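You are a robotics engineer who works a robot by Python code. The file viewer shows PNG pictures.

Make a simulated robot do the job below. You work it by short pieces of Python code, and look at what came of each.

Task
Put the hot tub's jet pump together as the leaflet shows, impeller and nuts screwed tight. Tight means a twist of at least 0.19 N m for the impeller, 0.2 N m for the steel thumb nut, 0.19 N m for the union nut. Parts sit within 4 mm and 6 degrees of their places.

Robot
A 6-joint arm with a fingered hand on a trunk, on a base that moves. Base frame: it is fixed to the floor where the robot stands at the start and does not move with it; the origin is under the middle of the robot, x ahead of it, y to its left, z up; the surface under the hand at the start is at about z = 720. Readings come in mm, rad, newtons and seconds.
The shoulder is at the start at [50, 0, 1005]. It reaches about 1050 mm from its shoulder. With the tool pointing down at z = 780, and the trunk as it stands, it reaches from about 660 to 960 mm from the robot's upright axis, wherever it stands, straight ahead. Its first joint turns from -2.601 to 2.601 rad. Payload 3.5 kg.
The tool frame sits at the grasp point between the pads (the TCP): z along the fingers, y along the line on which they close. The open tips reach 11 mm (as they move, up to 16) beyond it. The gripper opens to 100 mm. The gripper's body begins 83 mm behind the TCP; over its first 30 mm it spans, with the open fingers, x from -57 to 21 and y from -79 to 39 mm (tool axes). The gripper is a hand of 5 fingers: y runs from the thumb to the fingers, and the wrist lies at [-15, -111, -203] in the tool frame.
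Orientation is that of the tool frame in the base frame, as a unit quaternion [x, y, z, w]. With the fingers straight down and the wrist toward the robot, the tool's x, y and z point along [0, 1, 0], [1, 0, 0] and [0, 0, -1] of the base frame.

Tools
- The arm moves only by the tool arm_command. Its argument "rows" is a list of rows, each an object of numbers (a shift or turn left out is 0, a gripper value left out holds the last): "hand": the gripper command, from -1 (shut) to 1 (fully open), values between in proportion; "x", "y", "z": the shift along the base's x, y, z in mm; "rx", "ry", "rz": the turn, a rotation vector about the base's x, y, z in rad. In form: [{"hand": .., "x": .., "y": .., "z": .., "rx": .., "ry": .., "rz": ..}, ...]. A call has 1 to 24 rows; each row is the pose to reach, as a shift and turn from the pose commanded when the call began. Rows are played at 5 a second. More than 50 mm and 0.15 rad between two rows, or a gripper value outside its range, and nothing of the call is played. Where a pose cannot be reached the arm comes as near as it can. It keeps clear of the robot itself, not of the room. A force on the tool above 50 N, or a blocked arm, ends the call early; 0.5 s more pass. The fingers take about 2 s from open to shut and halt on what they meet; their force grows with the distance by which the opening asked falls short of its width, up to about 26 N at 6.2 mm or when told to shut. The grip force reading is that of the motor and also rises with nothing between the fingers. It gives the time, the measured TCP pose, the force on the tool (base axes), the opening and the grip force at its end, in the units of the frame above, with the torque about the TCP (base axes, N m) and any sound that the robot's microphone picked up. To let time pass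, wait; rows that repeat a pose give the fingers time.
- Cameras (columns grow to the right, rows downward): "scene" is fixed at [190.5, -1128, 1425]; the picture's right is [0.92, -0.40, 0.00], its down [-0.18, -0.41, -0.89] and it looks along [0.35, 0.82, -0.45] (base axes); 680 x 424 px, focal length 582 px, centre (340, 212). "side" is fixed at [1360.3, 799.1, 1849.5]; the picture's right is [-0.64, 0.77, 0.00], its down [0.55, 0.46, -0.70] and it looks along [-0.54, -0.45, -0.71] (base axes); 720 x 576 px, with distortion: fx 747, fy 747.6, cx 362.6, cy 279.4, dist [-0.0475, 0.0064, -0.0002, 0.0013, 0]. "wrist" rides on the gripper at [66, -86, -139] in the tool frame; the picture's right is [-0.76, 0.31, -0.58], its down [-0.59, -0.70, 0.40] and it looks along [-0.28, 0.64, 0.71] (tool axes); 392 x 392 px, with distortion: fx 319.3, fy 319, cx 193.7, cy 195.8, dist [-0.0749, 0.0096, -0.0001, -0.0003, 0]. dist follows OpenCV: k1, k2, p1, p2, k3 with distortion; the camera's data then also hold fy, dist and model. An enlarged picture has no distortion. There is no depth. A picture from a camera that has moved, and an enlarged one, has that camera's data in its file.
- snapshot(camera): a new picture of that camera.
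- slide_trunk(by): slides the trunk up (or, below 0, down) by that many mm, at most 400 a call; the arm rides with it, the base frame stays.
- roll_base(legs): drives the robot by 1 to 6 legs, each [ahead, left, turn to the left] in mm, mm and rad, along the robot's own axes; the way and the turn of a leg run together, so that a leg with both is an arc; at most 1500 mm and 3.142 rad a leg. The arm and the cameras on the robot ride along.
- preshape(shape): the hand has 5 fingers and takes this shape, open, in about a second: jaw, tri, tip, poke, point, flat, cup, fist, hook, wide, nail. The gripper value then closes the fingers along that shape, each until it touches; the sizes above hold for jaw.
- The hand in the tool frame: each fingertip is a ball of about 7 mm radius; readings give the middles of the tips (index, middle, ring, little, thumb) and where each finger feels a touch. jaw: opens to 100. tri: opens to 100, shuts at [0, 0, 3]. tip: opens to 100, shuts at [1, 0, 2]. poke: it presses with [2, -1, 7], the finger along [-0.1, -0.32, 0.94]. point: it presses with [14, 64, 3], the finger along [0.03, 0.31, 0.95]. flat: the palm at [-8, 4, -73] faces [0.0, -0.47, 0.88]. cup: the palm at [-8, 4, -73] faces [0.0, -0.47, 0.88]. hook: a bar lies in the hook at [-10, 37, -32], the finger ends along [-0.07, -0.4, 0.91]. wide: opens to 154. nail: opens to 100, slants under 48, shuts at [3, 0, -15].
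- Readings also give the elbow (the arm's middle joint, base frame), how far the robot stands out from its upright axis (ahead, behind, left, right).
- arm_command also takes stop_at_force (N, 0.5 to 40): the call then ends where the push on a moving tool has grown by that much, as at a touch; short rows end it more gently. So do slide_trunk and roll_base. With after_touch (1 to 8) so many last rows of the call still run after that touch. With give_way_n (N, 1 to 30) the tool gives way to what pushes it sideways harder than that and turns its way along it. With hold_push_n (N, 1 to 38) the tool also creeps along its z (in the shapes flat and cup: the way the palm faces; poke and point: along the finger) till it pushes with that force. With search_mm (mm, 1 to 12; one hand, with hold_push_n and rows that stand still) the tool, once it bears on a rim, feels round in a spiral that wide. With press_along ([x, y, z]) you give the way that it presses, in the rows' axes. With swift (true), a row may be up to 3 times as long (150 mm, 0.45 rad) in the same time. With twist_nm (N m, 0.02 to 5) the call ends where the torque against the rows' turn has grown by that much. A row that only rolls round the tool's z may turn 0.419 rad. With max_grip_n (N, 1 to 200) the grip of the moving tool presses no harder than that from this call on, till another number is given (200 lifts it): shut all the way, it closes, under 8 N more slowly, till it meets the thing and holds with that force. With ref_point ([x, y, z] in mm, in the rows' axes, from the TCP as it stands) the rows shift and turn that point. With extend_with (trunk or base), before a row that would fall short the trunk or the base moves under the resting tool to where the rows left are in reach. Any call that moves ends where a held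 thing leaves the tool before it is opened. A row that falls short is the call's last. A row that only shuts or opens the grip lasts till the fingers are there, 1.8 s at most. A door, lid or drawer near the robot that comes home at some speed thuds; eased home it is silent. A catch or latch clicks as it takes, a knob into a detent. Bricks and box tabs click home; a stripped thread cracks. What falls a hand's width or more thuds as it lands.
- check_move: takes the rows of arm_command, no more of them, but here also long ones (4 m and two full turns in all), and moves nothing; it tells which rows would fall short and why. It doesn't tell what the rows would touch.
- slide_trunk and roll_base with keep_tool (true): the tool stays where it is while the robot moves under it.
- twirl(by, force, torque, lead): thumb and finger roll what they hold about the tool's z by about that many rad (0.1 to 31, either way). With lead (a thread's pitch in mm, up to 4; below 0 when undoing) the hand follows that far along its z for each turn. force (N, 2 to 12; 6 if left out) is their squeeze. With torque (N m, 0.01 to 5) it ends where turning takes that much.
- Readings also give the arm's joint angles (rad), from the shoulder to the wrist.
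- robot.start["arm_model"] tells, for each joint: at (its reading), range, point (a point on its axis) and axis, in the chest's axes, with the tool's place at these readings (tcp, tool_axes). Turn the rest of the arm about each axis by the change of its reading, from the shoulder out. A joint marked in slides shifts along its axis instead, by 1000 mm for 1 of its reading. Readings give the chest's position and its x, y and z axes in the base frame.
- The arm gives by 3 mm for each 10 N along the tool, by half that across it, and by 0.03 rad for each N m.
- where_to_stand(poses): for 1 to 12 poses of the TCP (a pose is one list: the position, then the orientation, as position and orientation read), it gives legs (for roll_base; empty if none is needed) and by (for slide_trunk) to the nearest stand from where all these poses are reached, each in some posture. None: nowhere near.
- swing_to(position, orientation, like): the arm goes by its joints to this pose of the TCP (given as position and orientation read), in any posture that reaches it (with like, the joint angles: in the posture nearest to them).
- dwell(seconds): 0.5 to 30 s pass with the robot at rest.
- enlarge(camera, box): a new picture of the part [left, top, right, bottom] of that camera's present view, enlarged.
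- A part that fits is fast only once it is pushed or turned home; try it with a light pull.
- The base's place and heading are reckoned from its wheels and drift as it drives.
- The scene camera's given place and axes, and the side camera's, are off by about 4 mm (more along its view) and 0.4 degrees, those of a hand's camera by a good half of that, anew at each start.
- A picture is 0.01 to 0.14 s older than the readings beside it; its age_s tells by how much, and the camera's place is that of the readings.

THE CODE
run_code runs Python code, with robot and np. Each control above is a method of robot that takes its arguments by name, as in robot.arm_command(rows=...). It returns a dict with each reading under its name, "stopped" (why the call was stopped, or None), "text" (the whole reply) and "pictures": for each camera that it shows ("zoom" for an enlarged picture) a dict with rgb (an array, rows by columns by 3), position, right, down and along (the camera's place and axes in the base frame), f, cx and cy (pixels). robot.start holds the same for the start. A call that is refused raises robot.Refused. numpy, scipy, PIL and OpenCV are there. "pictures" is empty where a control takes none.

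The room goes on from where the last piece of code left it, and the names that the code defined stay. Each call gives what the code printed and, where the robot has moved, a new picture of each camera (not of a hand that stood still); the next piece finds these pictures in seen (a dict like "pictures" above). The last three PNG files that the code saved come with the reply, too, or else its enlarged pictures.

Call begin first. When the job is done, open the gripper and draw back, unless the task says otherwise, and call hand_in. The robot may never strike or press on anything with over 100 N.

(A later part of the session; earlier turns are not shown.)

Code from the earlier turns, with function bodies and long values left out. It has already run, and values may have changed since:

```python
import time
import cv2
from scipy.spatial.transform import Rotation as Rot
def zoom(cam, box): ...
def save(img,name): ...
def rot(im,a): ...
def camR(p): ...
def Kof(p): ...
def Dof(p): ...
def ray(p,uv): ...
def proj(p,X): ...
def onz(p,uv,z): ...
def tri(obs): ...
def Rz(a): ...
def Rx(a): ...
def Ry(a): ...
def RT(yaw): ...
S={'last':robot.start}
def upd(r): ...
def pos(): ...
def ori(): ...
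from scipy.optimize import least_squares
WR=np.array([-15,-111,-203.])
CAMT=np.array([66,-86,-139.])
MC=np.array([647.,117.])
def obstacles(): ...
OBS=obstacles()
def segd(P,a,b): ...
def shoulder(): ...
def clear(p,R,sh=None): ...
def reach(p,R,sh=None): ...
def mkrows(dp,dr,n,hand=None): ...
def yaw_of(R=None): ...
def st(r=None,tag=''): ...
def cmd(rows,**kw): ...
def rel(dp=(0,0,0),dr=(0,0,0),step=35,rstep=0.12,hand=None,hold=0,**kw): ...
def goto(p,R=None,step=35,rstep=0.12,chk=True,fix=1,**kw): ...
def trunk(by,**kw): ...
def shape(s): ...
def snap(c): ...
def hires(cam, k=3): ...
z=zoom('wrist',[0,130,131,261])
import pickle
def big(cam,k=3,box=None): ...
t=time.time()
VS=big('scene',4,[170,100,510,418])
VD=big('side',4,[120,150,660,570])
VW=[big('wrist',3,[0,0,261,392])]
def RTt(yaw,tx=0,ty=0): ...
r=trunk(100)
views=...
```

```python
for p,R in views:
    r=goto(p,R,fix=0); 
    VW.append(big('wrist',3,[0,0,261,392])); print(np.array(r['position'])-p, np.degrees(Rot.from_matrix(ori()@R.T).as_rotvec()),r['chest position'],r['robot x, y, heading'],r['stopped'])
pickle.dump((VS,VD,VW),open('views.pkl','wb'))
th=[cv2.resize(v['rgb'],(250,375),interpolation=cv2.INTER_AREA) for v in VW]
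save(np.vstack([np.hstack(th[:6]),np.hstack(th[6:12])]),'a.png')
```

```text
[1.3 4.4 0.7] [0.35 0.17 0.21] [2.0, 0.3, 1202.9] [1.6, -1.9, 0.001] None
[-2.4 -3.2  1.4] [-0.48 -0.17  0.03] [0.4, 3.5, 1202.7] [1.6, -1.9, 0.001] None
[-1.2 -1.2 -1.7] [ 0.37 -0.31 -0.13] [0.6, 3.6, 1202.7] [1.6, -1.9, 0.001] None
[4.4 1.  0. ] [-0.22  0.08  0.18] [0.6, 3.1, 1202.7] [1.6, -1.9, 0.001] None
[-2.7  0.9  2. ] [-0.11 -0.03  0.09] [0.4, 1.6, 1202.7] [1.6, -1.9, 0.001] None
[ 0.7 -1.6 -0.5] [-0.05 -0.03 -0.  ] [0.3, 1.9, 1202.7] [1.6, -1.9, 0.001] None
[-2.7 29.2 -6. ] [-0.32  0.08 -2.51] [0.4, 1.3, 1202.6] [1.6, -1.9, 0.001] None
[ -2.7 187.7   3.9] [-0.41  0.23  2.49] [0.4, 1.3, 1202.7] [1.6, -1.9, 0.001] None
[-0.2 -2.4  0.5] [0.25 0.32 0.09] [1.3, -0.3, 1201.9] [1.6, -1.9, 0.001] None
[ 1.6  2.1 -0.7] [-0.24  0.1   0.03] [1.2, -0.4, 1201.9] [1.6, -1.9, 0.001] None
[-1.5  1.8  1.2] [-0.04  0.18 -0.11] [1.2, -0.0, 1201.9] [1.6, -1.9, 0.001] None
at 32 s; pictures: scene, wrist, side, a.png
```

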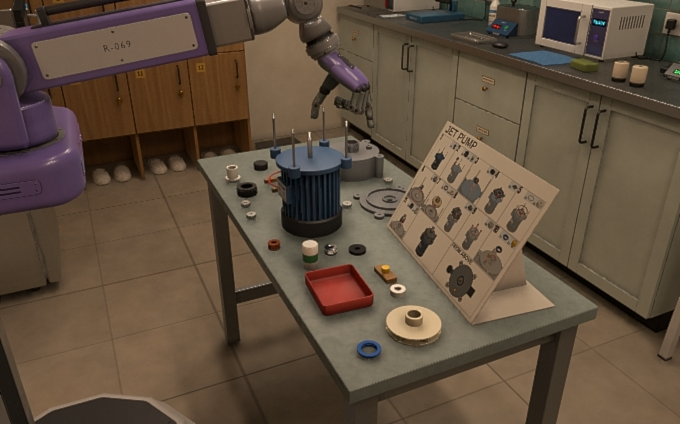

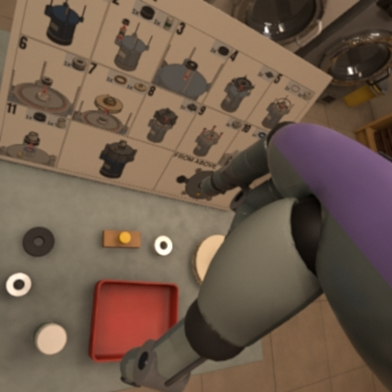

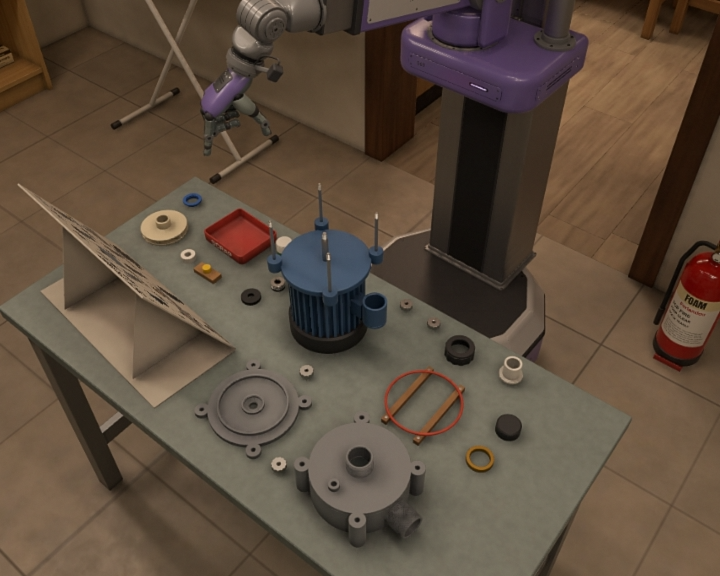

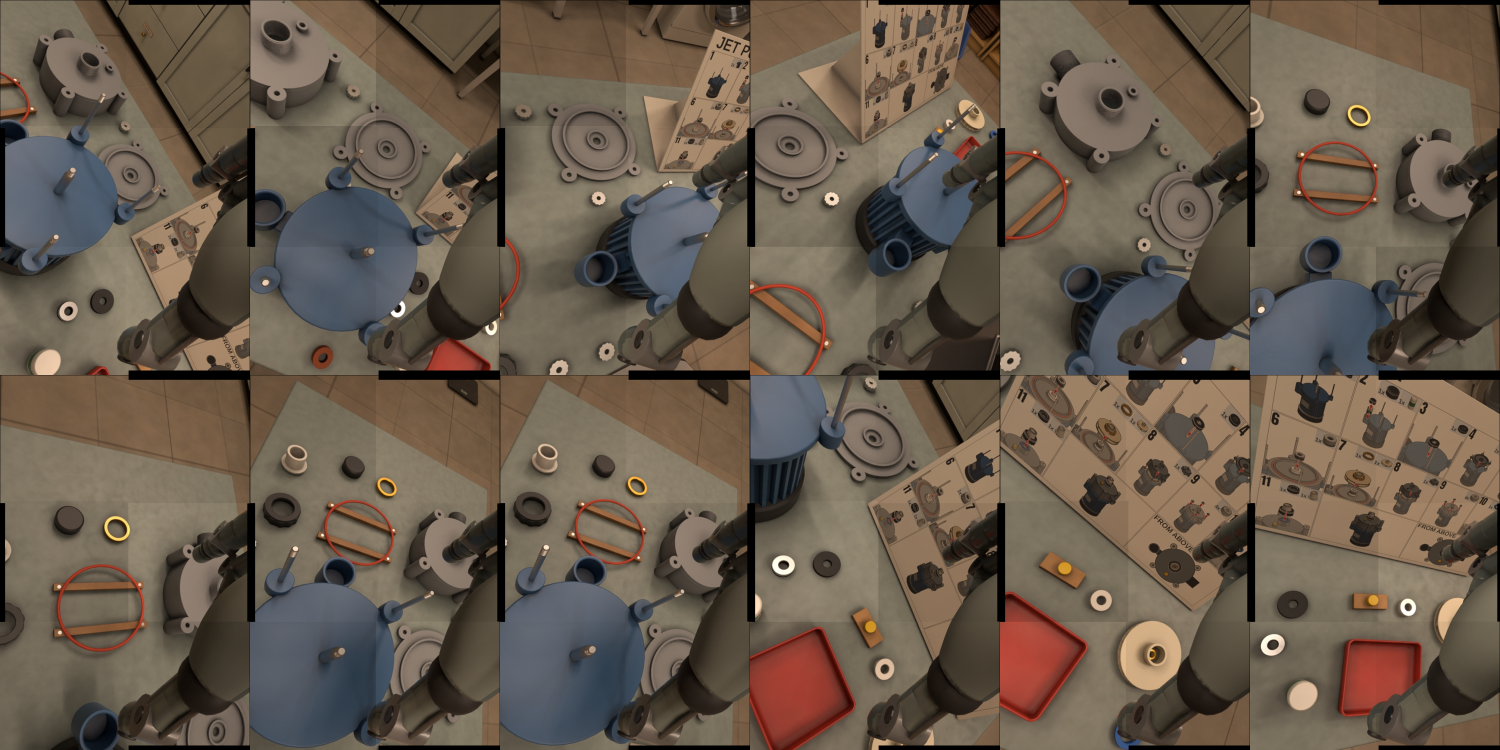

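```python
def chk(p,R,via=None):
    R=RT(R) if np.isscalar(R) else R
    dp=np.array(p,float)-pos(); dr=Rot.from_matrix(R@ori().T).as_rotvec()
    return robot.check_move(rows=mkrows(dp,dr,6))
for yaw in [60,70,80,100,-90,-110,-130]:
    r=chk([647,117,1040],yaw); print(yaw,r['text'].replace('\n',' | ')[:400])
print({k:v for k,v in r.items() if k!='text'})
```

```text
60 every row is in reach | fingertips at the last pose, as now bent (base frame): [[674.0, 163.0, 1040.0], [649.0, 100.0, 1071.0], [660.0, 89.0, 1080.0], [668.0, 84.0, 1088.0], [619.0, 65.0, 1036.0]]
70 every row is in reach | fingertips at the last pose, as now bent (base frame): [[665.0, 167.0, 1040.0], [652.0, 100.0, 1071.0], [665.0, 92.0, 1080.0], [673.0, 88.0, 1088.0], [628.0, 60.0, 1036.0]]
80 every row is in reach | fingertips at the last pose, as now bent (base frame): [[656.0, 169.0, 1040.0], [654.0, 101.0, 1071.0], [669.0, 95.0, 1080.0], [677.0, 93.0, 1088.0], [638.0, 58.0, 1036.0]]
100 would fall short: row 5, 6 (row 5: the arm would meet the robot's body; short by 13.0 mm and 0.14 rad; no clear posture reaches the last pose from here; it does with the base 0.0 mm ahead and 200.0 to the left; it does with the tool turned by [0.209, -0.157, 0.0] rad about the base axes; with extend_with the robot looks for a place from which the rows are in reach) | fingertips at the last pose, a
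-90 every row is in reach | fingertips at the last pose, as now bent (base frame): [[649.0, 60.0, 1040.0], [638.0, 127.0, 1071.0], [623.0, 131.0, 1080.0], [614.0, 131.0, 1088.0], [647.0, 173.0, 1036.0]]
-110 every row is in reach | fingertips at the last pose, as now bent (base frame): [[630.0, 63.0, 1040.0], [643.0, 129.0, 1071.0], [630.0, 138.0, 1080.0], [622.0, 141.0, 1088.0], [667.0, 169.0, 1036.0]]
-130 would fall short: row 6 (row 6: joint 5 at its end (1 is at the shoulder); short by 36.0 mm and 0.297 rad; no clear posture reaches the last pose from here; it does with the base 0.0 mm ahead and 300.0 to the left; it does with the tool turned by [0.209, -0.175, 0.0] rad about the base axes; with extend_with the robot looks for a place from which the rows are in reach) | fingertips at the last pos
{'stopped': None, 'would fall short': 'row 6 (row 6: joint 5 at its end (1 is at the shoulder); short by 36.0 mm and 0.297 rad; no clear posture reaches the last pose from here; it does with the base 0.0 mm ahead and 300.0 to the left; it does with the tool turned by [0.209, -0.175, 0.0] rad about the base axes; with extend_with the robot looks for a place from which the rows are in reach)', 'fingertips at the last pose, as now bent (base frame)': [[613.0, 72.0, 1040.0], [648.0, 130.0, 1071.0], [639.0, 143.0, 1080.0], [632.0, 149.0, 1088.0], [685.0, 159.0, 1036.0]], 'pictures': {}}
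at 32 s; pictures: scene, wrist, side
```

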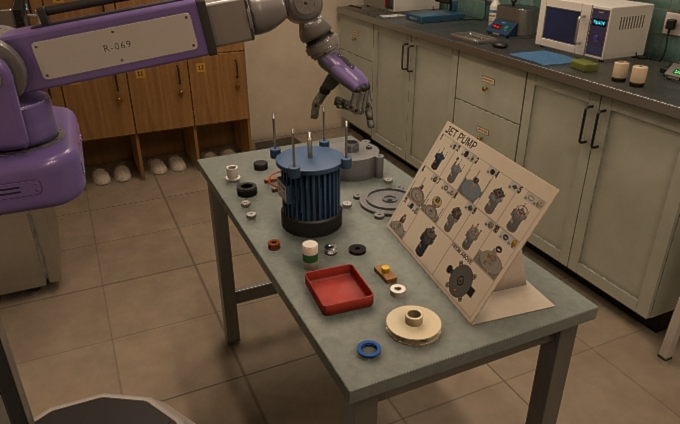

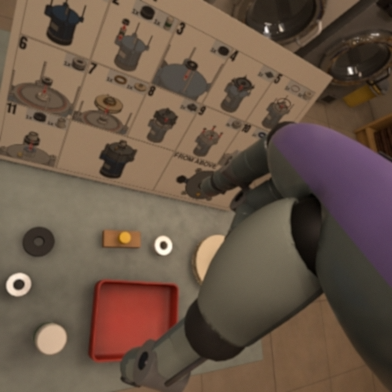

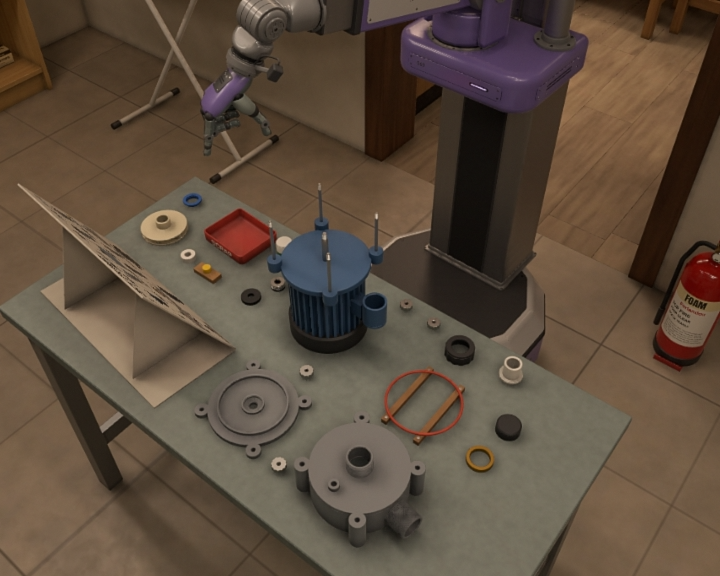

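```python
sift=cv2.SIFT_create(nfeatures=4000,contrastThreshold=0.01)
handpoly=np.array([[830,450],[690,510],[620,590],[650,650],[690,680],[690,750],[600,880],[560,1000],[480,1040],[370,1110],[370,1247],[830,1247]])
def feats(v,wrist=True):
    g=cv2.cvtColor(v['rgb'],cv2.COLOR_RGB2GRAY); m=((g>0)*255).astype(np.uint8); m=cv2.erode(m,np.ones((15,15),np.uint8))
    if wrist: cv2.fillPoly(m,[handpoly],0)
    k,d=sift.detectAndCompute(g,m); return np.array([q.pt for q in k]),d
FW=[feats(v) for v in VW]
def rays(p,uv):
    n=np.c_[(uv[:,0]-p['cx'])/p['f'],(uv[:,1]-p['cy'])/p['f'],np.ones(len(uv))]; d=n@camR(p); return d/np.linalg.norm(d,axis=1)[:,None]
bf=cv2.BFMatcher(); PM=[]
for i in range(len(VW)):
    for j in range(i+1,len(VW)):
        if (i,j)==(7,8): continue
        ms=[m for m,n in bf.knnMatch(FW[i][1],FW[j][1],k=2) if m.distance<0.75*n.distance]
        if len(ms)<8: continue
        a=FW[i][0][[m.queryIdx for m in ms]]; b=FW[j][0][[m.trainIdx for m in ms]]
        da,db=rays(VW[i],a),rays(VW[j],b); t=np.array(VW[j]['position'])-np.array(VW[i]['position'])
        n=np.cross(da,db); e=(n@t)/np.linalg.norm(n,axis=1)
        s=np.einsum('ij,ij->i',np.cross(t,db),n)/(n**2).sum(1); X=VW[i]['position']+da*s[:,None]
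        ok=(abs(e)<8)&(s>100)&(X[:,2]>700)&(X[:,2]<1020)&(X[:,0]<1050)
        if ok.sum()>=6: PM.append((i,j,a[ok],b[ok])); print(i,j,ok.sum(),'median gap %.2f'%np.median(e[ok]),'mad %.2f'%np.median(abs(e[ok]-np.median(e[ok]))))
for v in VW[:4]: print(v['tR'].T@(np.array(v['position'])-v['tp']), (camR(v)@v['tR'])[2].round(4).tolist())
```

```text
0 1 107 median gap -0.20 mad 0.13
0 2 70 median gap -0.13 mad 0.23
0 3 17 median gap -0.98 mad 0.28
0 4 22 median gap 2.76 mad 1.17
0 5 25 median gap 2.23 mad 0.67
0 6 9 median gap 2.69 mad 0.29
0 7 54 median gap 1.29 mad 0.49
0 8 58 median gap 1.48 mad 0.51
0 9 182 median gap -0.67 mad 0.14
0 10 80 median gap 0.98 mad 0.13
0 11 120 median gap 0.39 mad 0.21
1 2 57 median gap -0.05 mad 0.17
1 3 14 median gap -0.89 mad 0.12
1 4 37 median gap 2.52 mad 0.33
1 5 22 median gap 0.26 mad 0.30
1 7 19 median gap -2.46 mad 0.58
1 8 12 median gap -1.79 mad 0.63
1 9 32 median gap -0.91 mad 0.24
1 10 6 median gap 0.68 mad 0.16
1 11 18 median gap -0.01 mad 0.09
2 3 252 median gap -0.75 mad 0.22
2 4 71 median gap -2.48 mad 0.41
2 8 7 median gap -2.46 mad 1.74
2 9 73 median gap -1.37 mad 0.30
2 10 9 median gap 0.37 mad 0.62
2 11 50 median gap -1.07 mad 0.62
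3 4 14 median gap -3.69 mad 1.97
3 7 10 median gap -1.98 mad 3.36
3 8 6 median gap -3.57 mad 1.10
3 9 20 median gap -2.34 mad 0.18
3 10 8 median gap 0.99 mad 2.79
3 11 18 median gap -2.25 mad 0.97
4 5 48 median gap 0.43 mad 0.54
4 6 31 median gap 1.01 mad 0.38
4 7 28 median gap -0.19 mad 1.52
4 8 22 median gap 0.08 mad 0.50
5 6 46 median gap -0.07 mad 0.82
5 7 77 median gap 0.03 mad 0.45
5 8 80 median gap 0.43 mad 0.61
6 7 23 median gap 0.22 mad 0.96
6 8 21 median gap 0.41 mad 1.05
9 10 285 median gap 1.44 mad 0.11
9 11 310 median gap -0.50 mad 0.18
10 11 788 median gap 1.05 mad 0.27
[  65.15  -85.71 -139.93] [-0.2852, 0.6405, 0.7131]
[  63.93  -86.44 -138.61] [-0.2861, 0.6402, 0.7129]
[  66.47  -86.73 -139.19] [-0.2835, 0.6421, 0.7123]
[  69.56  -86.77 -139.08] [-0.2849, 0.6422, 0.7117]
at 32 s; pictures: none, as the robot has not moved
```

```python
print(robot.snapshot(camera='wrist').keys())
def corr(p,x):
    # x: shift (camera axes) and turn (camera axes)
    R=camR(p); q=dict(p); q['position']=np.array(p['position'])+R.T@x[:3]
    Rn=Rot.from_rotvec(x[3:6]).as_matrix()@R; q['right'],q['down'],q['along']=Rn; return q
nv=len(VW)
def res(x,sp=0.4,sr=0.001):
    V=[corr(corr(v,x[:6]),x[6+6*i:12+6*i]) for i,v in enumerate(VW)]; out=[]
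    for i,j,a,b in PM:
        da,db=rays(V[i],a[:120]),rays(V[j],b[:120]); t=V[j]['position']-V[i]['position']; n=np.cross(da,db)
        out.append((n@t)/np.linalg.norm(n,axis=1)/0.3)
    pr=x[6:].reshape(-1,6)/np.array([sp]*3+[sr]*3)
    return np.r_[np.concatenate(out),pr.ravel(),x[:3]/2.5,x[3:6]/0.004]
def robust(f,nd):
    def g(x):
        r=f(x); d=r[:nd]; r[:nd]=np.sign(d)*np.sqrt(np.log1p(d*d))*0.5; return r
    return g
nd=sum(min(120,len(a)) for _,_,a,_ in PM)
sol=least_squares(robust(res,nd),np.zeros(6+6*nv),x_scale=np.tile([1,1,1,.002,.002,.002],nv+1))
print(sol.x[:3],np.degrees(sol.x[3:6])); X=sol.x[6:].reshape(-1,6); print(np.c_[X[:,:3],np.degrees(X[:,3:])])
print('median res mm',np.median(abs(res(sol.x)[:nd]))*0.3)
J=sol.jac; C=np.linalg.inv(J.T@J); print(np.sqrt(np.diag(C))[:3],np.degrees(np.sqrt(np.diag(C))[3:6]))
st()
for i in range(3):
    r=upd(robot.dwell(seconds=0.5)); w=snap('wrist'); st(); print(ori().T@(w['position']-pos()),(camR(w)@ori())[2].round(4).tolist())
```

```text
dict_keys(['stopped', 'text', 'taken', 'pictures'])
[ 0.8   0.71 -0.13] [-0.03  0.    0.12]
[[-0.31 -0.13  0.12 -0.04  0.09  0.01]
 [-0.45 -0.19 -0.28 -0.04  0.1   0.  ]
 [-0.14  0.01  0.54  0.01  0.02  0.02]
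 [ 0.07  0.26  0.14  0.04 -0.02  0.02]
 [ 0.33 -0.03  0.1  -0.   -0.09 -0.02]
 [ 0.03  0.04  0.15  0.   -0.02 -0.03]
 [ 0.08  0.04 -0.19 -0.   -0.02  0.  ]
 [ 0.09  0.   -0.12 -0.   -0.02  0.04]
 [-0.09  0.05  0.06  0.03  0.01 -0.01]
 [ 0.16  0.07 -0.25  0.   -0.02 -0.04]
 [-0.03  0.24  0.29  0.04 -0.03  0.01]
 [ 0.26 -0.35 -0.55 -0.05  0.    0.  ]]
median res mm 0.23053515521923884
[1.02 0.7  1.44] [0.06 0.05 0.06]
 p [ 638.5  -98.2 1061.2] yaw -30.1 tilt [-8.8  5. ] F [0.1, 1.0, 0.4] M [0.01, 0.01, 0.03] w 99.5 g 0.1 
 p [ 638.4  -98.4 1061.1] yaw -30.1 tilt [-8.8  5.1] F [0.3, 0.1, -0.1] M [-0.02, -0.05, 0.0] w 99.5 g 0.1 
[  65.93  -83.4  -137.44] [-0.2845, 0.6413, 0.7126]
 p [ 638.4  -98.4 1061.1] yaw -30.1 tilt [-8.8  5.1] F [0.4, -0.4, 0.3] M [-0.02, -0.01, 0.02] w 99.5 g 0.0 
[  65.93  -83.4  -137.44] [-0.2845, 0.6414, 0.7125]
 p [ 638.4  -98.4 1061.1] yaw -30.1 tilt [-8.8  5.1] F [0.5, 0.2, -0.4] M [0.0, 0.0, -0.02] w 99.5 g 0.0 
[  65.93  -83.4  -137.44] [-0.2845, 0.6414, 0.7125]
at 34 s; pictures: scene, wrist, side
```

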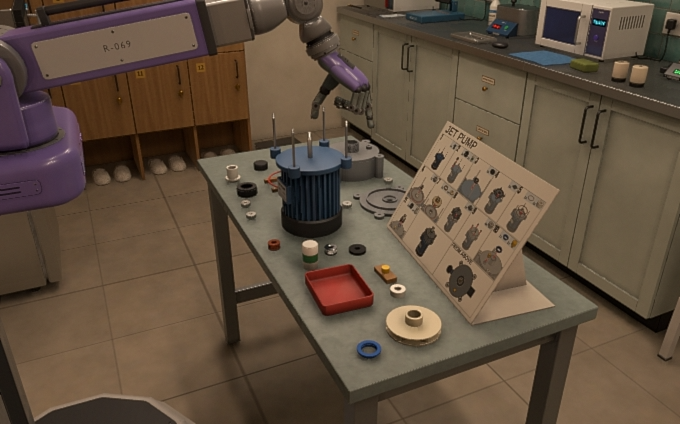

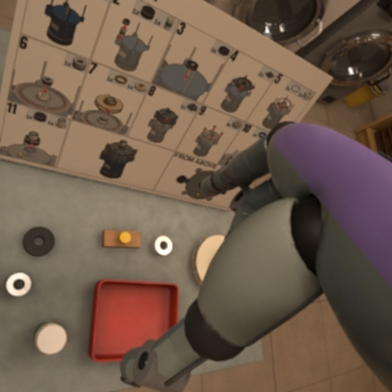

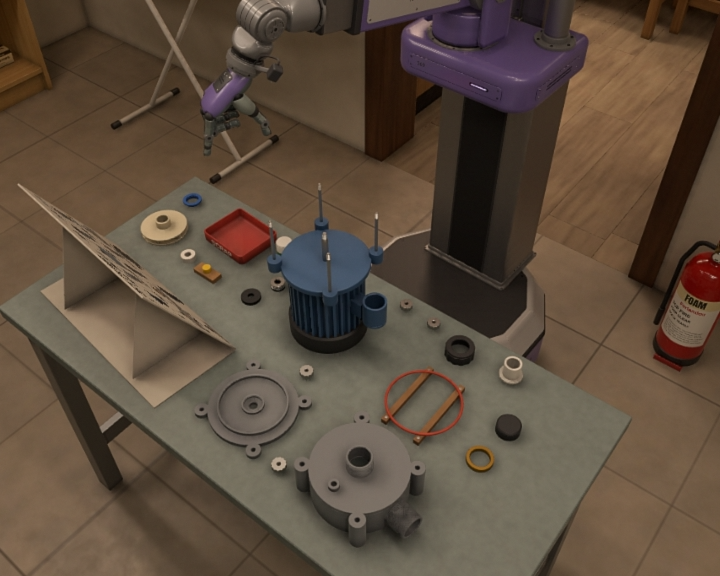

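```python
offs=np.array([v['tR'].T@(np.array(v['position'])-v['tp']) for v in VW]); print(offs, offs.mean(0), offs.std(0))
RC=Rot.from_matrix([camR(v)@v['tR'] for v in VW]).mean().as_matrix()   # camera axes in tool frame (rows)
print(RC)
for i in range(1,12):
    v,u=VW[i],VW[i-1]
    Rv=camR(v).T@RC; Ru=camR(u).T@RC
    pv=v['position']-Rv@CAMT; pu=u['position']-Ru@CAMT
    d=np.array(views[i-1][0])-u['tp']
    print(i,'read-cam',v['tp']-pv,'| reading step err',v['tp']-u['tp']-d,'| cam step err',pv-pu-d,'rot',np.degrees(Rot.from_matrix(v['tR']@Rv.T).as_rotvec()))
```

```text
[[  65.15  -85.71 -139.93]
 [  63.93  -86.44 -138.61]
 [  66.47  -86.73 -139.19]
 [  69.56  -86.77 -139.08]
 [  67.13  -86.78 -138.4 ]
 [  64.98  -85.95 -137.47]
 [  66.08  -84.45 -137.49]
 [  64.7   -86.58 -138.06]
 [  64.61  -86.07 -139.04]
 [  66.12  -84.35 -138.98]
 [  65.97  -84.12 -140.16]
 [  65.87  -83.22 -137.64]] [  65.88  -85.6  -138.67] [1.41 1.18 0.86]
[[-0.76  0.31 -0.58]
 [-0.59 -0.7   0.4 ]
 [-0.28  0.64  0.71]]
1 read-cam [0.64 2.44 0.2 ] | reading step err [1.3 4.4 0.7] | cam step err [-0.02  2.79 -0.47] rot [ 0.13 -0.04  0.03]
2 read-cam [-0.09 -0.78 -0.31] | reading step err [-2.4 -3.2  1.4] | cam step err [-1.67  0.01  1.91] rot [0.02 0.12 0.05]
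3 read-cam [-3.25 -1.12 -0.32] | reading step err [-1.2 -1.2 -1.7] | cam step err [ 1.96 -0.86 -1.69] rot [ 0.1  -0.05  0.01]
4 read-cam [ 1.44 -0.83  0.46] | reading step err [4.4 1.  0. ] | cam step err [-0.29  0.72 -0.78] rot [ 0.   -0.09  0.11]
5 read-cam [-0.76  0.69  1.52] | reading step err [-2.7  0.9  2. ] | cam step err [-0.5  -0.62  0.94] rot [ 0.   -0.   -0.01]
6 read-cam [-0.9  -0.9   1.65] | reading step err [ 0.7 -1.6 -0.5] | cam step err [ 0.84 -0.01 -0.63] rot [ 0.08  0.1  -0.06]
7 read-cam [-0.69  0.86  1.02] | reading step err [-2.7 29.2 -6. ] | cam step err [-2.91 27.44 -5.37] rot [-0.   -0.1  -0.11]
8 read-cam [-1.1   0.48  0.08] | reading step err [ -2.7 187.7   3.9] | cam step err [ -2.29 188.08   4.85] rot [ 0.07 -0.04 -0.13]
9 read-cam [-1.22 -0.87  0.37] | reading step err [-0.2 -2.4  0.5] | cam step err [-0.08 -1.05  0.21] rot [ 0.   -0.04  0.03]
10 read-cam [-2.49 -0.37 -0.72] | reading step err [ 1.6  2.1 -0.7] | cam step err [2.86 1.6  0.38] rot [-0.14  0.14 -0.03]
11 read-cam [-1.92  1.31  1.88] | reading step err [-1.5  1.8  1.2] | cam step err [-2.06  0.12 -1.4 ] rot [-0.04 -0.    0.11]
at 34 s; pictures: none, as the robot has not moved
```

```python
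for sp,sr in [(0.05,0.0001),(2,0.003)]:
    s2=least_squares(robust(lambda x:res(x,sp,sr),nd),sol.x*np.r_[np.ones(6),np.ones(6*nv)*(sp>1)],x_scale=np.tile([1,1,1,.002,.002,.002],nv+1))
    print(sp,s2.x[:3],np.degrees(s2.x[3:6]),'median res mm',np.median(abs(res(s2.x)[:nd]))*0.3,s2.cost)
X=s2.x[6:].reshape(-1,6); print(np.c_[X[:,:3],np.degrees(X[:,3:])])
print(np.array([camR(v)@(v['tp']-(v['position']-camR(v).T@RC@CAMT)) for v in VW]))
save(VW[10],'a.png')
```

```text
0.05 [ 3.34  0.13 -1.84] [-0.08  0.11  0.11] median res mm 0.4216502060822161 470.8945057495775
2 [0.48 0.64 0.55] [-0.02 -0.04  0.06] median res mm 0.21672564625159957 315.7459939203224
[[-0.37 -0.78  0.39  0.    0.11  0.02]
 [-0.89 -0.66 -0.89 -0.04  0.09  0.01]
 [-0.08  0.01  1.36 -0.01  0.02  0.05]
 [ 0.24  0.49  1.03 -0.02 -0.04  0.04]
 [ 0.36  0.13  0.6   0.02 -0.11 -0.02]
 [ 0.2   0.21  0.55 -0.01 -0.04 -0.04]
 [ 0.48  0.94 -0.86 -0.01 -0.06 -0.02]
 [-0.25  0.13 -0.01  0.   -0.08  0.07]
 [ 0.17 -0.06  0.48  0.07  0.02 -0.04]
 [ 0.19 -0.04 -0.33 -0.    0.01 -0.04]
 [-0.22  0.42  0.27  0.02  0.02 -0.03]
 [ 0.47 -0.37 -2.24 -0.03  0.03  0.02]]
[[-1.42 -0.11  0.27]
 [-1.48 -1.98 -0.54]
 [ 0.48  0.09  0.69]
 [ 2.56  1.73  1.53]
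 [ 1.6  -0.45  0.46]
 [ 0.11 -1.16 -1.42]
 [ 0.14  0.44 -2.04]
 [ 0.08 -1.33 -0.7 ]
 [-0.82 -0.82 -0.32]
 [-0.31  1.12 -1.01]
 [-1.13  2.3  -0.49]
 [-0.1   1.17 -2.75]]
at 34 s; pictures: a.png
```

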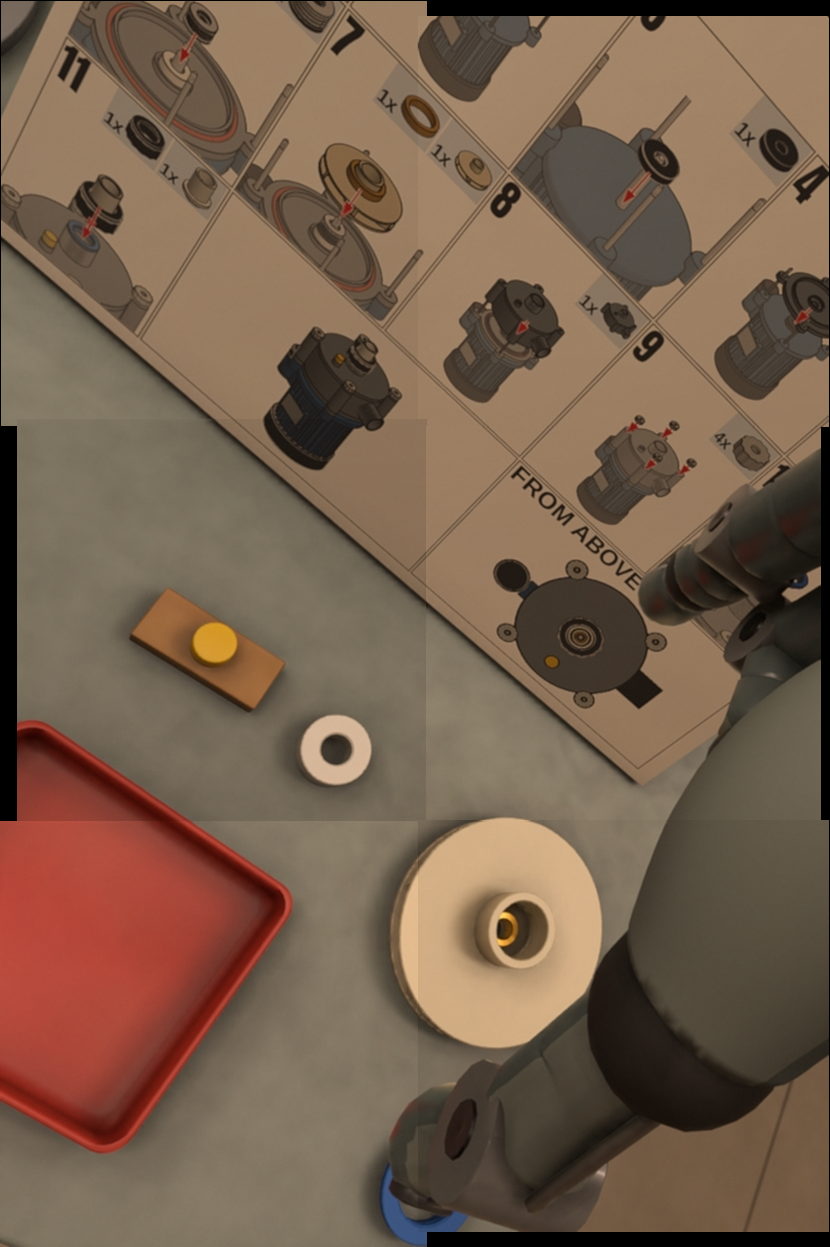

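```python
from scipy.ndimage import map_coordinates, gaussian_filter
from scipy.optimize import minimize
s2=least_squares(robust(lambda x:res(x,0.9,0.0012),nd),s2.x,x_scale=np.tile([1,1,1,.002,.002,.002],nv+1))
HE=s2.x[:6]; print(HE[:3],np.degrees(HE[3:]))
VC=[corr(corr(v,HE),s2.x[6+6*i:12+6*i]) for i,v in enumerate(VW)]
def pj(p,X):
    if 'dist' in p: return proj(p,X)
    Xc=(np.atleast_2d(X)-np.array(p['position']))@camR(p).T
    return np.c_[p['f']*Xc[:,0]/Xc[:,2]+p['cx'],p['f']*Xc[:,1]/Xc[:,2]+p['cy']]
def circ(c,r,n=72,a0=0,a1=360):
    a=np.radians(np.linspace(a0,a1,n,endpoint=(a1-a0)<360)); return np.array(c,float)+np.c_[r*np.cos(a),r*np.sin(a),0*a]
def crop(p,c,half,size=300,circles=(),pts=(),gain=1.0,lines=()):
    # half: mm
    uv=pj(p,c)[0]; d=(np.array(c)-p['position'])@camR(p)[2]; h=half*p['f']/d; s=size/(2*h)
    M=np.array([[s,0,size/2-0.5-uv[0]*s],[0,s,size/2-0.5-uv[1]*s]])
    im=cv2.warpAffine(p['rgb'],M,(size,size),flags=cv2.INTER_CUBIC)
    if gain!=1: im=(255*(im/255.)**(1/gain)).astype(np.uint8)
    im=np.ascontiguousarray(im)
    for k,cc in enumerate(circles):
        q=pj(p,circ(cc[:3],cc[3],36))@M[:,:2].T+M[:,2]
        for u in q: cv2.circle(im,(int(u[0]*16),int(u[1]*16)),12,[(0,255,0),(0,255,255),(255,0,255),(255,255,0)][k%4],-1,cv2.LINE_AA,4)
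    for X in pts:
        u=pj(p,X)[0]@M[:,:2].T+M[:,2]; cv2.drawMarker(im,(int(round(u[0])),int(round(u[1]))),(255,0,0),cv2.MARKER_CROSS,9,1)
    for a,b in lines:
        u=pj(p,np.array([a,b]))@M[:,:2].T+M[:,2]; cv2.line(im,tuple((u[0]*16).astype(int).tolist()),tuple((u[1]*16).astype(int).tolist()),(0,255,0),1,cv2.LINE_AA,4)
    return im
def grad(p,sig):
    key=('g',sig)
    if key not in p:
        I=np.sqrt(p['rgb'].astype(np.float32)); I=cv2.GaussianBlur(I,(0,0),sig)
        p[key]=(cv2.Sobel(I,cv2.CV_32F,1,0,ksize=1)/2*sig,cv2.Sobel(I,cv2.CV_32F,0,1,ksize=1)/2*sig)
    return p[key]
def samp(G,uv):
    return cv2.remap(G,uv[:,0].astype(np.float32)[None],uv[:,1].astype(np.float32)[None],cv2.INTER_LINEAR)[0]
def escore(p,c,sig,n=72,arc=(0,360)):
    uv=pj(p,circ(c[:3],c[3],n,*arc)); u2=pj(p,circ(c[:3],c[3],n,arc[0]+1,arc[1]+1)); t=u2-uv; t/=np.linalg.norm(t,axis=1)[:,None]
    gx,gy=grad(p,sig); g=samp(gx,uv)*t[:,1:2]-samp(gy,uv)*t[:,0:1]
    return np.sqrt(np.linalg.norm(g,axis=1)+0.01).mean()
def vis(p,c,m=10):
    uv=pj(p,circ(c[:3],c[3],12)); H,W=p['rgb'].shape[:2]
    if ((c[:3]-p['position'])@camR(p)[2])<50: return False
    ok=(uv[:,0]>m)&(uv[:,0]<W-m)&(uv[:,1]>m)&(uv[:,1]<H-m)
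    if p.get('cam')=='wrist' and W>800: ok&=np.array([cv2.pointPolygonTest(handpoly.astype(np.float32),tuple(map(float,u)),False)<0 for u in uv])
    return ok.mean()>0.7
def fitc(V,c0,sigs=(3,1.5,1),free=(0,1,2,3),st0=1.0,arc=(0,360)):
    c=np.array(c0,float); free=list(free)
    for k,sig in enumerate(sigs):
        def f(x):
            cc=c.copy(); cc[free]=x; return -sum(escore(p,cc,sig,arc=arc) for p in V)/len(V)
        sim=np.vstack([c[free],c[free]+np.eye(len(free))*st0/(1+k)])
        o=minimize(f,c[free],method='Nelder-Mead',options=dict(initial_simplex=sim,xatol=0.02,fatol=1e-4)); c[free]=o.x
    return c,-o.fun
def sheet(ims,w):
    h=ims[0].shape; ims=list(ims)+[np.zeros(h,np.uint8)]*((-len(ims))%w)
    return np.vstack([np.hstack(ims[i:i+w]) for i in range(0,len(ims),w)])
v=VC[10]
print('cer',tri([(VC[10],(336,749)),(VC[11],(407*3.32-830*0+ (1407-1250)*3.32-407*3.32,(607-375)*3.325)),(VC[9],((884-750)*3.32,(669-375)*3.325))]))
print('shaft',tri([(VC[0],(242,566)),(VC[1],((370-250)*3.32,251*3.325)),(VC[7],((343-250)*3.32,(653-375)*3.325))]))
```

```text
[0.6  0.84 0.36] [-0.03 -0.    0.11]
cer (array([ 700.81, -246.14,  726.97]), [0.42, 0.16, 0.27])
shaft (array([647.99, 117.58, 962.5 ]), [0.49, 1.28, 1.55])
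at 34 s; pictures: none, as the robot has not moved
```

```python
C={}
init={'shaft':([648,117.6,963,3],[0,1,7]),'motor':([648,117.6,908,80],[0,1,7]),
'cer_o':([700.8,-246,728,14],[9,10,11]),'cer_i':([700.8,-246,728,6.5],[9,10,11]),
'plug':([707,-174,736,8.5],[9,10,11]),'sling_o':([696,-55,724,18],[0,9,11]),'sling_i':([696,-55,724,6],[0,9,11]),
'seal_o':([638,-33,730,13],[0,9,11]),'seal_i':([638,-33,730,6],[0,9,11]),'capac':([571,-75,775,17],[0,11]),
'n3':([766,169,729,3],[2,3,4]),'n4':([943,267,729,3],[0,1,2,4]),'wear':([708,518,724,20],[5,6,7]),'cap':([633,524,738,20],[5,6,7]),
'vol_o':([867,383,790,20],[0,1,4,5]),'plate_boss':([880,140,730,17],[0,1,2,3,4,9]),'cup':([643,232,905,21],[1,2,3,4,5])}
ims=[]
for k,(c,vs) in init.items():
    for i in vs[:3]: ims.append(crop(VC[i],c[:3],max(c[3]*1.5,22),160,[c]))
    ims+= [np.zeros((160,160,3),np.uint8)]*(3-len(vs[:3]))
save(sheet(ims,9),'a.png')
```

```text
at 34 s; pictures: a.png
```

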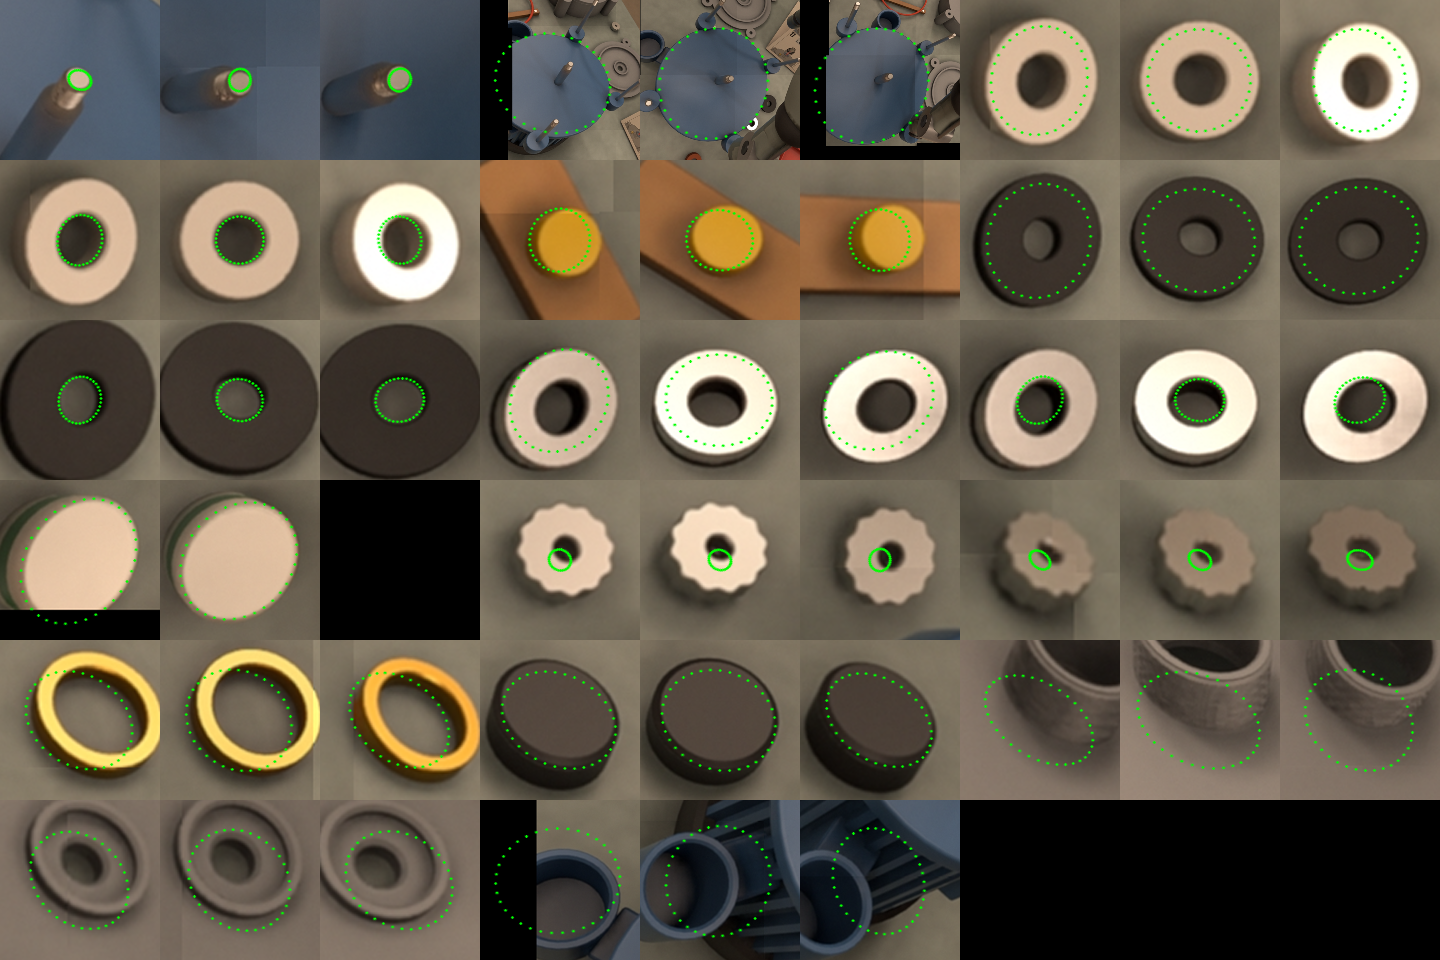

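```python
def msfit(V,c0,d=(3,3,3,1.5),n=25,sigs=(2,1.2),seed=0,free=(0,1,2,3),arc=(0,360)):
    rng=np.random.default_rng(seed); c0=np.array(c0,float); d=np.array(d,float)
    cand=[c0+d*rng.uniform(-1,1,4) for _ in range(n*20)]+[c0]
    scs=[sum(escore(p,c,sigs[0],arc=arc) for p in V) for c in cand]
    best=[fitc(V,cand[i],sigs,free,0.7,arc) for i in np.argsort(scs)[-4:]]
    return max(best,key=lambda b:b[1])
init={'shaft':([648,117.6,963,2.7],[0,1,7,8,2,4],(1,1,1,.3)),
'cer_i':([700.8,-246,728,6.5],[9,10,11],(1,1,1,.5)),'cer_o':([700.8,-246,728,16],[9,10,11],(1,1,1,.5)),
'plug':([707,-175.5,737,9],[9,10,11],(1,1,1,.5)),'sling_o':([696,-55,724,21],[0,9,11],(1,1,1,.5)),
'seal_o':([637,-33,730,15],[0,9,11],(1,1,1,.5)),
'n3':([768,168,730,3.5],[2,3,4],(2,2,2,.3)),'n4':([946,266,730,3.5],[0,1,2,4],(2,2,2,.3)),'wear':([714,522,724,22.5],[5,6,7],(3,3,3,.5)),
'stud_a':([580,178,998,2.7],[1,5,7,8],(3,3,3,.3)),'stud_b':([583,50,998,2.7],[0],(3,3,0,.3)),'stud_c':([714,54,998,2.7],[0,1,2,3],(3,3,3,.3)),'stud_d':([710,184,998,2.7],[0,1,2,3,7],(3,3,3,.3)),}
ims=[]
for k,(c,vs,d) in init.items():
    C[k],s=msfit([VC[i] for i in vs],c,d,free=(0,1,2,3) if len(vs)>1 else (0,1,3)); print(k,C[k],round(s,2))
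    for i in vs[:3]: ims.append(crop(VC[i],C[k][:3],max(c[3]*1.5,10),120,[C[k]]))
    ims+= [np.zeros((120,120,3),np.uint8)]*(3-len(vs[:3]))
save(sheet(ims,9),'a.png')
save(VS['rgb'][:1150,50:1250],'b.png')
```

```text
shaft [647.08 117.69 964.8    3.02] 1.27
cer_i [ 699.53 -245.23  733.42    7.04] 1.85
cer_o [ 699.56 -245.25  733.53   15.88] 1.62
plug [ 706.78 -175.29  743.06    8.74] 1.28
sling_o [695.54 -54.67 724.63  21.54] 1.35
seal_o [636.22 -34.46 735.25  14.63] 1.83
n3 [768.26 167.86 731.81   3.54] 2.03
n4 [944.27 266.38 732.46   3.33] 1.42
wear [714.13 518.54 727.44  20.78] 1.58
stud_a [ 579.61  181.65 1002.71    2.01] 1.68
stud_b [584.5   50.83 998.     2.06] 1.67
stud_c [711.49  58.92 996.44  -0.  ] 1.18
stud_d [ 710.99  185.03 1002.75    1.97] 1.45
at 34 s; pictures: a.png, b.png
```

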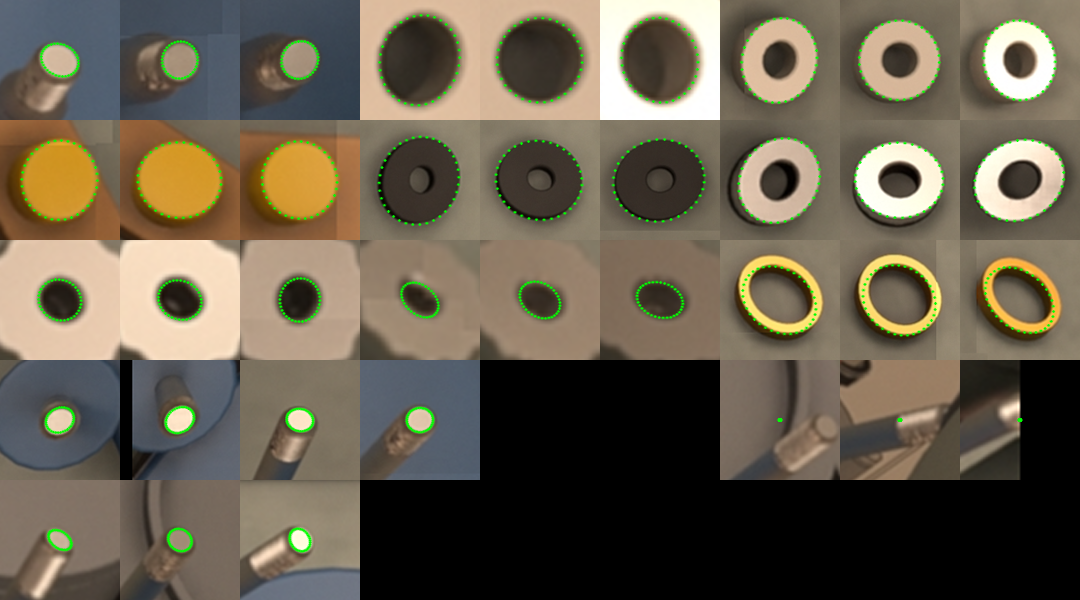

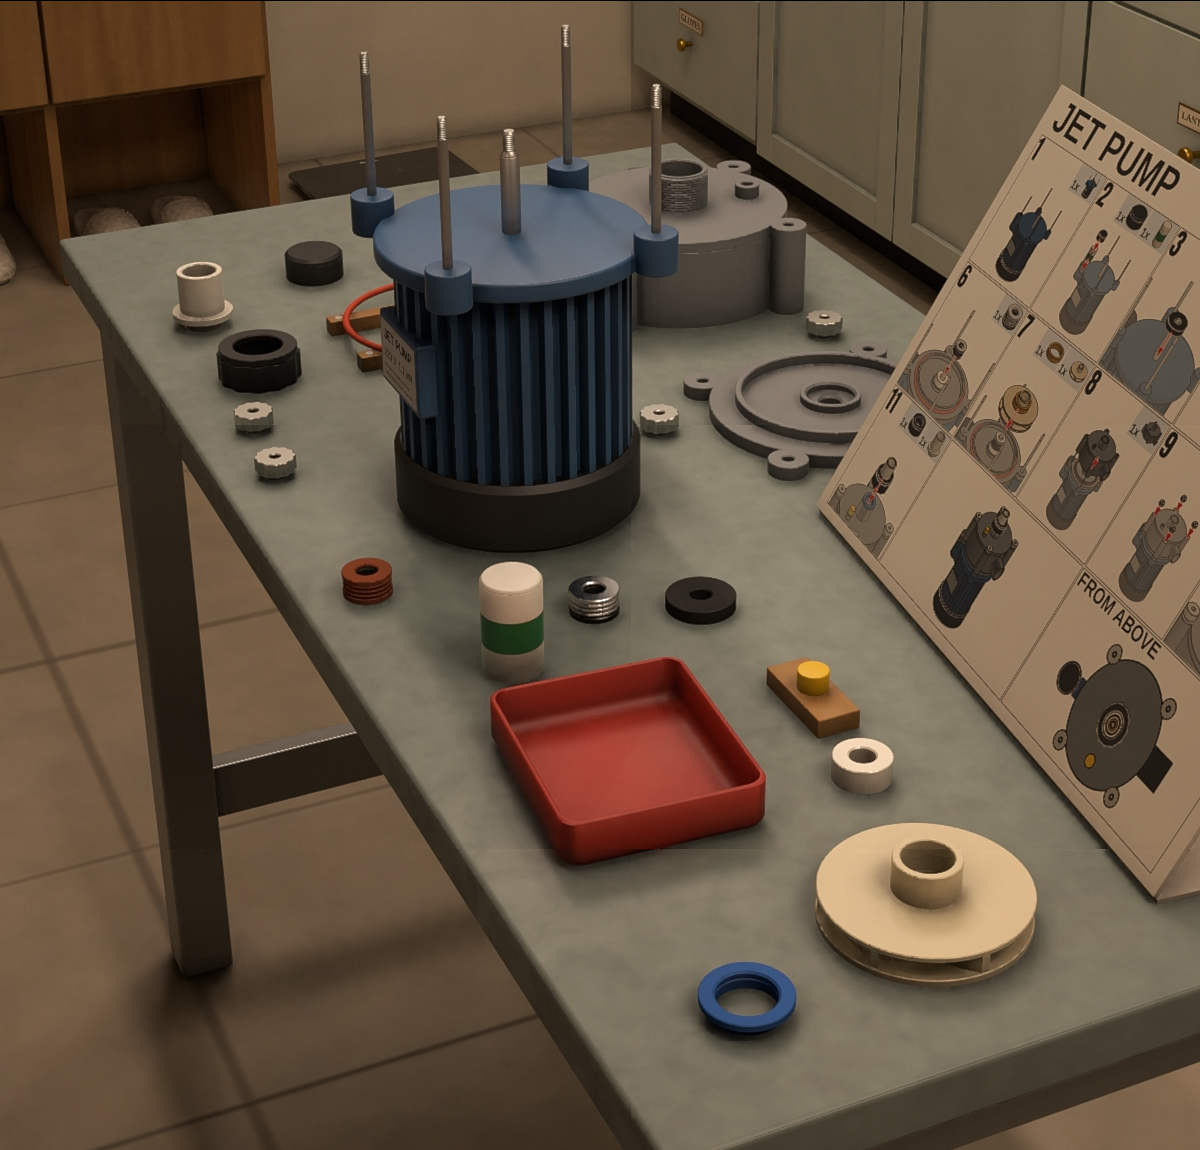

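```python
pkS={'stud_a':(364,53),'stud_d':(566,26),'shaft':(509,130),'cer_i':(863,754),'plug':(814,670),'seal_o':(594,587),'n3':(659,413),'n4':(824,318)}
pkS={k:np.array(v,float)+[50,0] for k,v in pkS.items()}
pkD={'stud_a':(520,131),'stud_d':(424,211),'shaft':(416,171),'cer_i':(143,212),'plug':(180,238),'seal_o':(323,267),'n3':(380,444),'n4':(324,633),'wear':(728,619)}
pkD={k:np.array(v,float)*2 for k,v in pkD.items()}
def pnp(v,pk):
    f=lambda x:np.r_[np.concatenate([pj(corr(v,x),C[k][:3])[0]-uv for k,uv in pk.items()])/1.5,x[:3]/5,x[3:]/0.007]
    o=least_squares(f,np.zeros(6),x_scale=[1,1,1,.002,.002,.002]); print(o.x[:3],np.degrees(o.x[3:]),(o.fun[:-6]*1.5).round(1)); return o.x
xS=pnp(VS,pkS); xD=pnp(VD,pkD)
VSc,VDc=corr(VS,xS),corr(VD,xD)
both={'stud_b':((441,117),(406,72),2),'stud_c':((657,86),(308,147),2),'n1':((275,457),(580,310),3.5),'n2':((253,411),(635,347),3.5),'sling_i':((701,594),(269,293),6.5),
'unut_i':((258,346),(688,394),17),'tail_i':((199,270),(795,428),12),'cap':((314,255),(786,551),21),'blue_o':((747,991),(151,100),23),'imp_i':((927,857),(91,140),13),'vol_i':((682,170),(487,618),17),
'boss_i':((747,184),(435,672),4),'ve1':((789,225),(371,632),4),'ve2':((733,165),(482,744),4),'pe1':((702,380),(376,506),4),'pe2':((788,459),(274,433),4),'pe3':((868,349),(273,604),4),'pboss':((830,395),(273,511),19),'capac':((511,579),(336,189),15),'motor':((512,235),(419,222),80)}
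for k,(a,b,r_) in both.items():
    X,e=tri([(VSc,(a[0]+50,a[1])),(VDc,(b[0]*2,b[1]*2))]); C[k]=np.r_[X,r_]; print(k,X,e)
```

```text
[-2.4   0.54  5.74] [ 0.06  0.03 -0.07] [ 0.5 -0.  -0.1 -0.1  0.3  0.8 -0.5  0.  -0.5 -1.   0.1  0.5  0.7  0.6 -0.4 -0.8]
[ 1.43 -0.9  -0.1 ] [ 0.18  0.06 -0.25] [ 1.8 -3.3 -0.3  0.7  0.5 -0.7 -0.4  0.2  0.   0.3  0.3 -0.1  0.4  3.3  1.1  0.7 -3.4 -0.8]
stud_b [ 582.92   50.7  1002.74] [0.55, 0.55]
stud_c [ 714.39   54.47 1002.63] [0.38, 0.38]
n1 [512.33 207.94 732.35] [0.06, 0.06]
n2 [517.3  280.37 732.31] [0.11, 0.11]
sling_i [694.78 -56.22 728.88] [0.17, 0.17]
unut_i [542.61 359.42 743.42] [0.49, 0.49]
tail_i [528.4  465.99 763.32] [0.62, 0.62]
cap [631.11 523.76 737.18] [1.09, 1.09]
blue_o [ 564.44 -386.51  730.8 ] [0.12, 0.12]
imp_i [ 671.01 -359.63  754.69] [0.11, 0.11]
vol_i [884.88 393.64 813.57] [1.92, 1.92]
boss_i [938.11 386.8  796.38] [0.5, 0.5]
ve1 [940.32 319.85 786.54] [0.66, 0.66]
ve2 [957.16 450.59 787.74] [0.34, 0.34]
pe1 [819.53 209.92 729.1 ] [0.16, 0.16]
pe2 [819.82  78.38 728.93] [0.18, 0.18]
pe3 [950.87 210.5  728.84] [0.2, 0.2]
pboss [885.13 144.31 733.79] [0.18, 0.18]
capac [571.09 -73.55 776.67] [0.34, 0.34]
motor [645.93 115.94 899.47] [0.47, 0.47]
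at 34 s; pictures: none, as the robot has not moved
```

```python
C['ve3']=np.r_[onz(VDc,(491*2,538*2),787),4]; C['ve4']=np.r_[onz(VDc,(603*2,639*2),787),4]; C['pe4']=np.r_[onz(VDc,(169*2,523*2),729),4]
C['seal_i']=np.r_[C['seal_o'][:3],7]
def detect(p,c,rng_mm=2.0,sig=1.0):
    d=(c[:3]-p['position'])@camR(p)[2]; s=p['f']/d
    uv=pj(p,circ(c[:3],c[3],48)); u2=pj(p,circ(c[:3],c[3],48,1,361)); t=u2-uv; t/=np.linalg.norm(t,axis=1)[:,None]
    gx,gy=grad(p,sig)
    def sc_(sh):
        g=samp(gx,uv+sh)*t[:,1:2]-samp(gy,uv+sh)*t[:,0:1]; return np.sqrt(np.linalg.norm(g,axis=1)+0.01).mean()
    R_=rng_mm*s; g=np.arange(-R_,R_+.01,0.75)
    b=max(((sc_(np.array([a,b_])),a,b_) for a in g for b_ in g))
    o=minimize(lambda x:-sc_(x),b[1:],method='Nelder-Mead',options=dict(initial_simplex=np.array(b[1:])+np.array([[0,0],[.5,0],[0,.5]]),xatol=0.02))
    return pj(p,c[:3])[0]+o.x,-o.fun,o.x/s
use=['shaft','stud_a','stud_b','stud_c','stud_d','cer_i','cer_o','plug','seal_o','seal_i','n1','n2','n3','n4','pe1','pe2','pe3','pe4','ve1','ve2','ve3','ve4','boss_i','vol_i','imp_i','tail_i']
ALL=VC+[VSc,VDc]
for k in use:
    V=[p for p in ALL if vis(p,C[k])]
    V=[p for p in V if detect(p,C[k],2.5)[1]>1.0]
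    if len(V)>=2: C[k],s=msfit(V,C[k],(1,1,1,.5),n=8); print(k,len(V),C[k],round(s,2))
    else: print(k,'few')
```

```text
shaft 6 [646.83 117.6  965.43   3.01] 1.34
stud_a 6 [ 579.61  181.63 1002.85    2.  ] 1.39
stud_b 3 [ 582.59   50.07 1003.49    2.01] 1.28
stud_c 3 [ 713.98   54.16 1004.17    1.21] 1.16
stud_d 8 [ 710.96  185.05 1002.89    2.01] 1.35
cer_i 5 [ 699.51 -245.58  733.2     7.05] 1.75
cer_o 6 [ 699.56 -245.5   733.37   15.9 ] 1.47
plug 5 [ 706.64 -175.46  743.41    8.71] 1.25
seal_o 4 [636.17 -34.46 735.48  14.61] 1.66
seal_i 6 [636.14 -34.79 734.87   6.74] 1.92
n1 4 [512.72 209.15 732.62   3.56] 1.75
n2 3 [517.69 281.12 732.66   3.62] 1.67
n3 5 [767.87 168.02 732.91   3.49] 1.87
n4 7 [943.84 266.06 733.01   3.39] 1.46
pe1 9 [819.65 210.58 728.88   3.88] 1.53
pe2 6 [820.2   79.06 728.99   3.81] 1.62
pe3 7 [950.76 211.03 729.2    3.71] 1.58
pe4 6 [951.43  79.81 729.3    3.73] 1.58
ve1 5 [940.19 320.9  787.08   3.74] 1.58
ve2 4 [957.27 451.11 787.01   3.81] 1.49
ve3 8 [810.03 338.23 786.94   3.81] 1.66
ve4 6 [827.07 468.24 787.11   3.82] 1.67
boss_i 5 [938.15 387.46 797.01   4.32] 1.55
vol_i 4 [883.92 395.1  814.32  17.78] 1.45
imp_i 4 [ 672.02 -359.09  754.51   12.81] 1.49
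tail_i 4 [529.13 467.22 762.51  12.31] 1.63
at 34 s; pictures: none, as the robot has not moved
```

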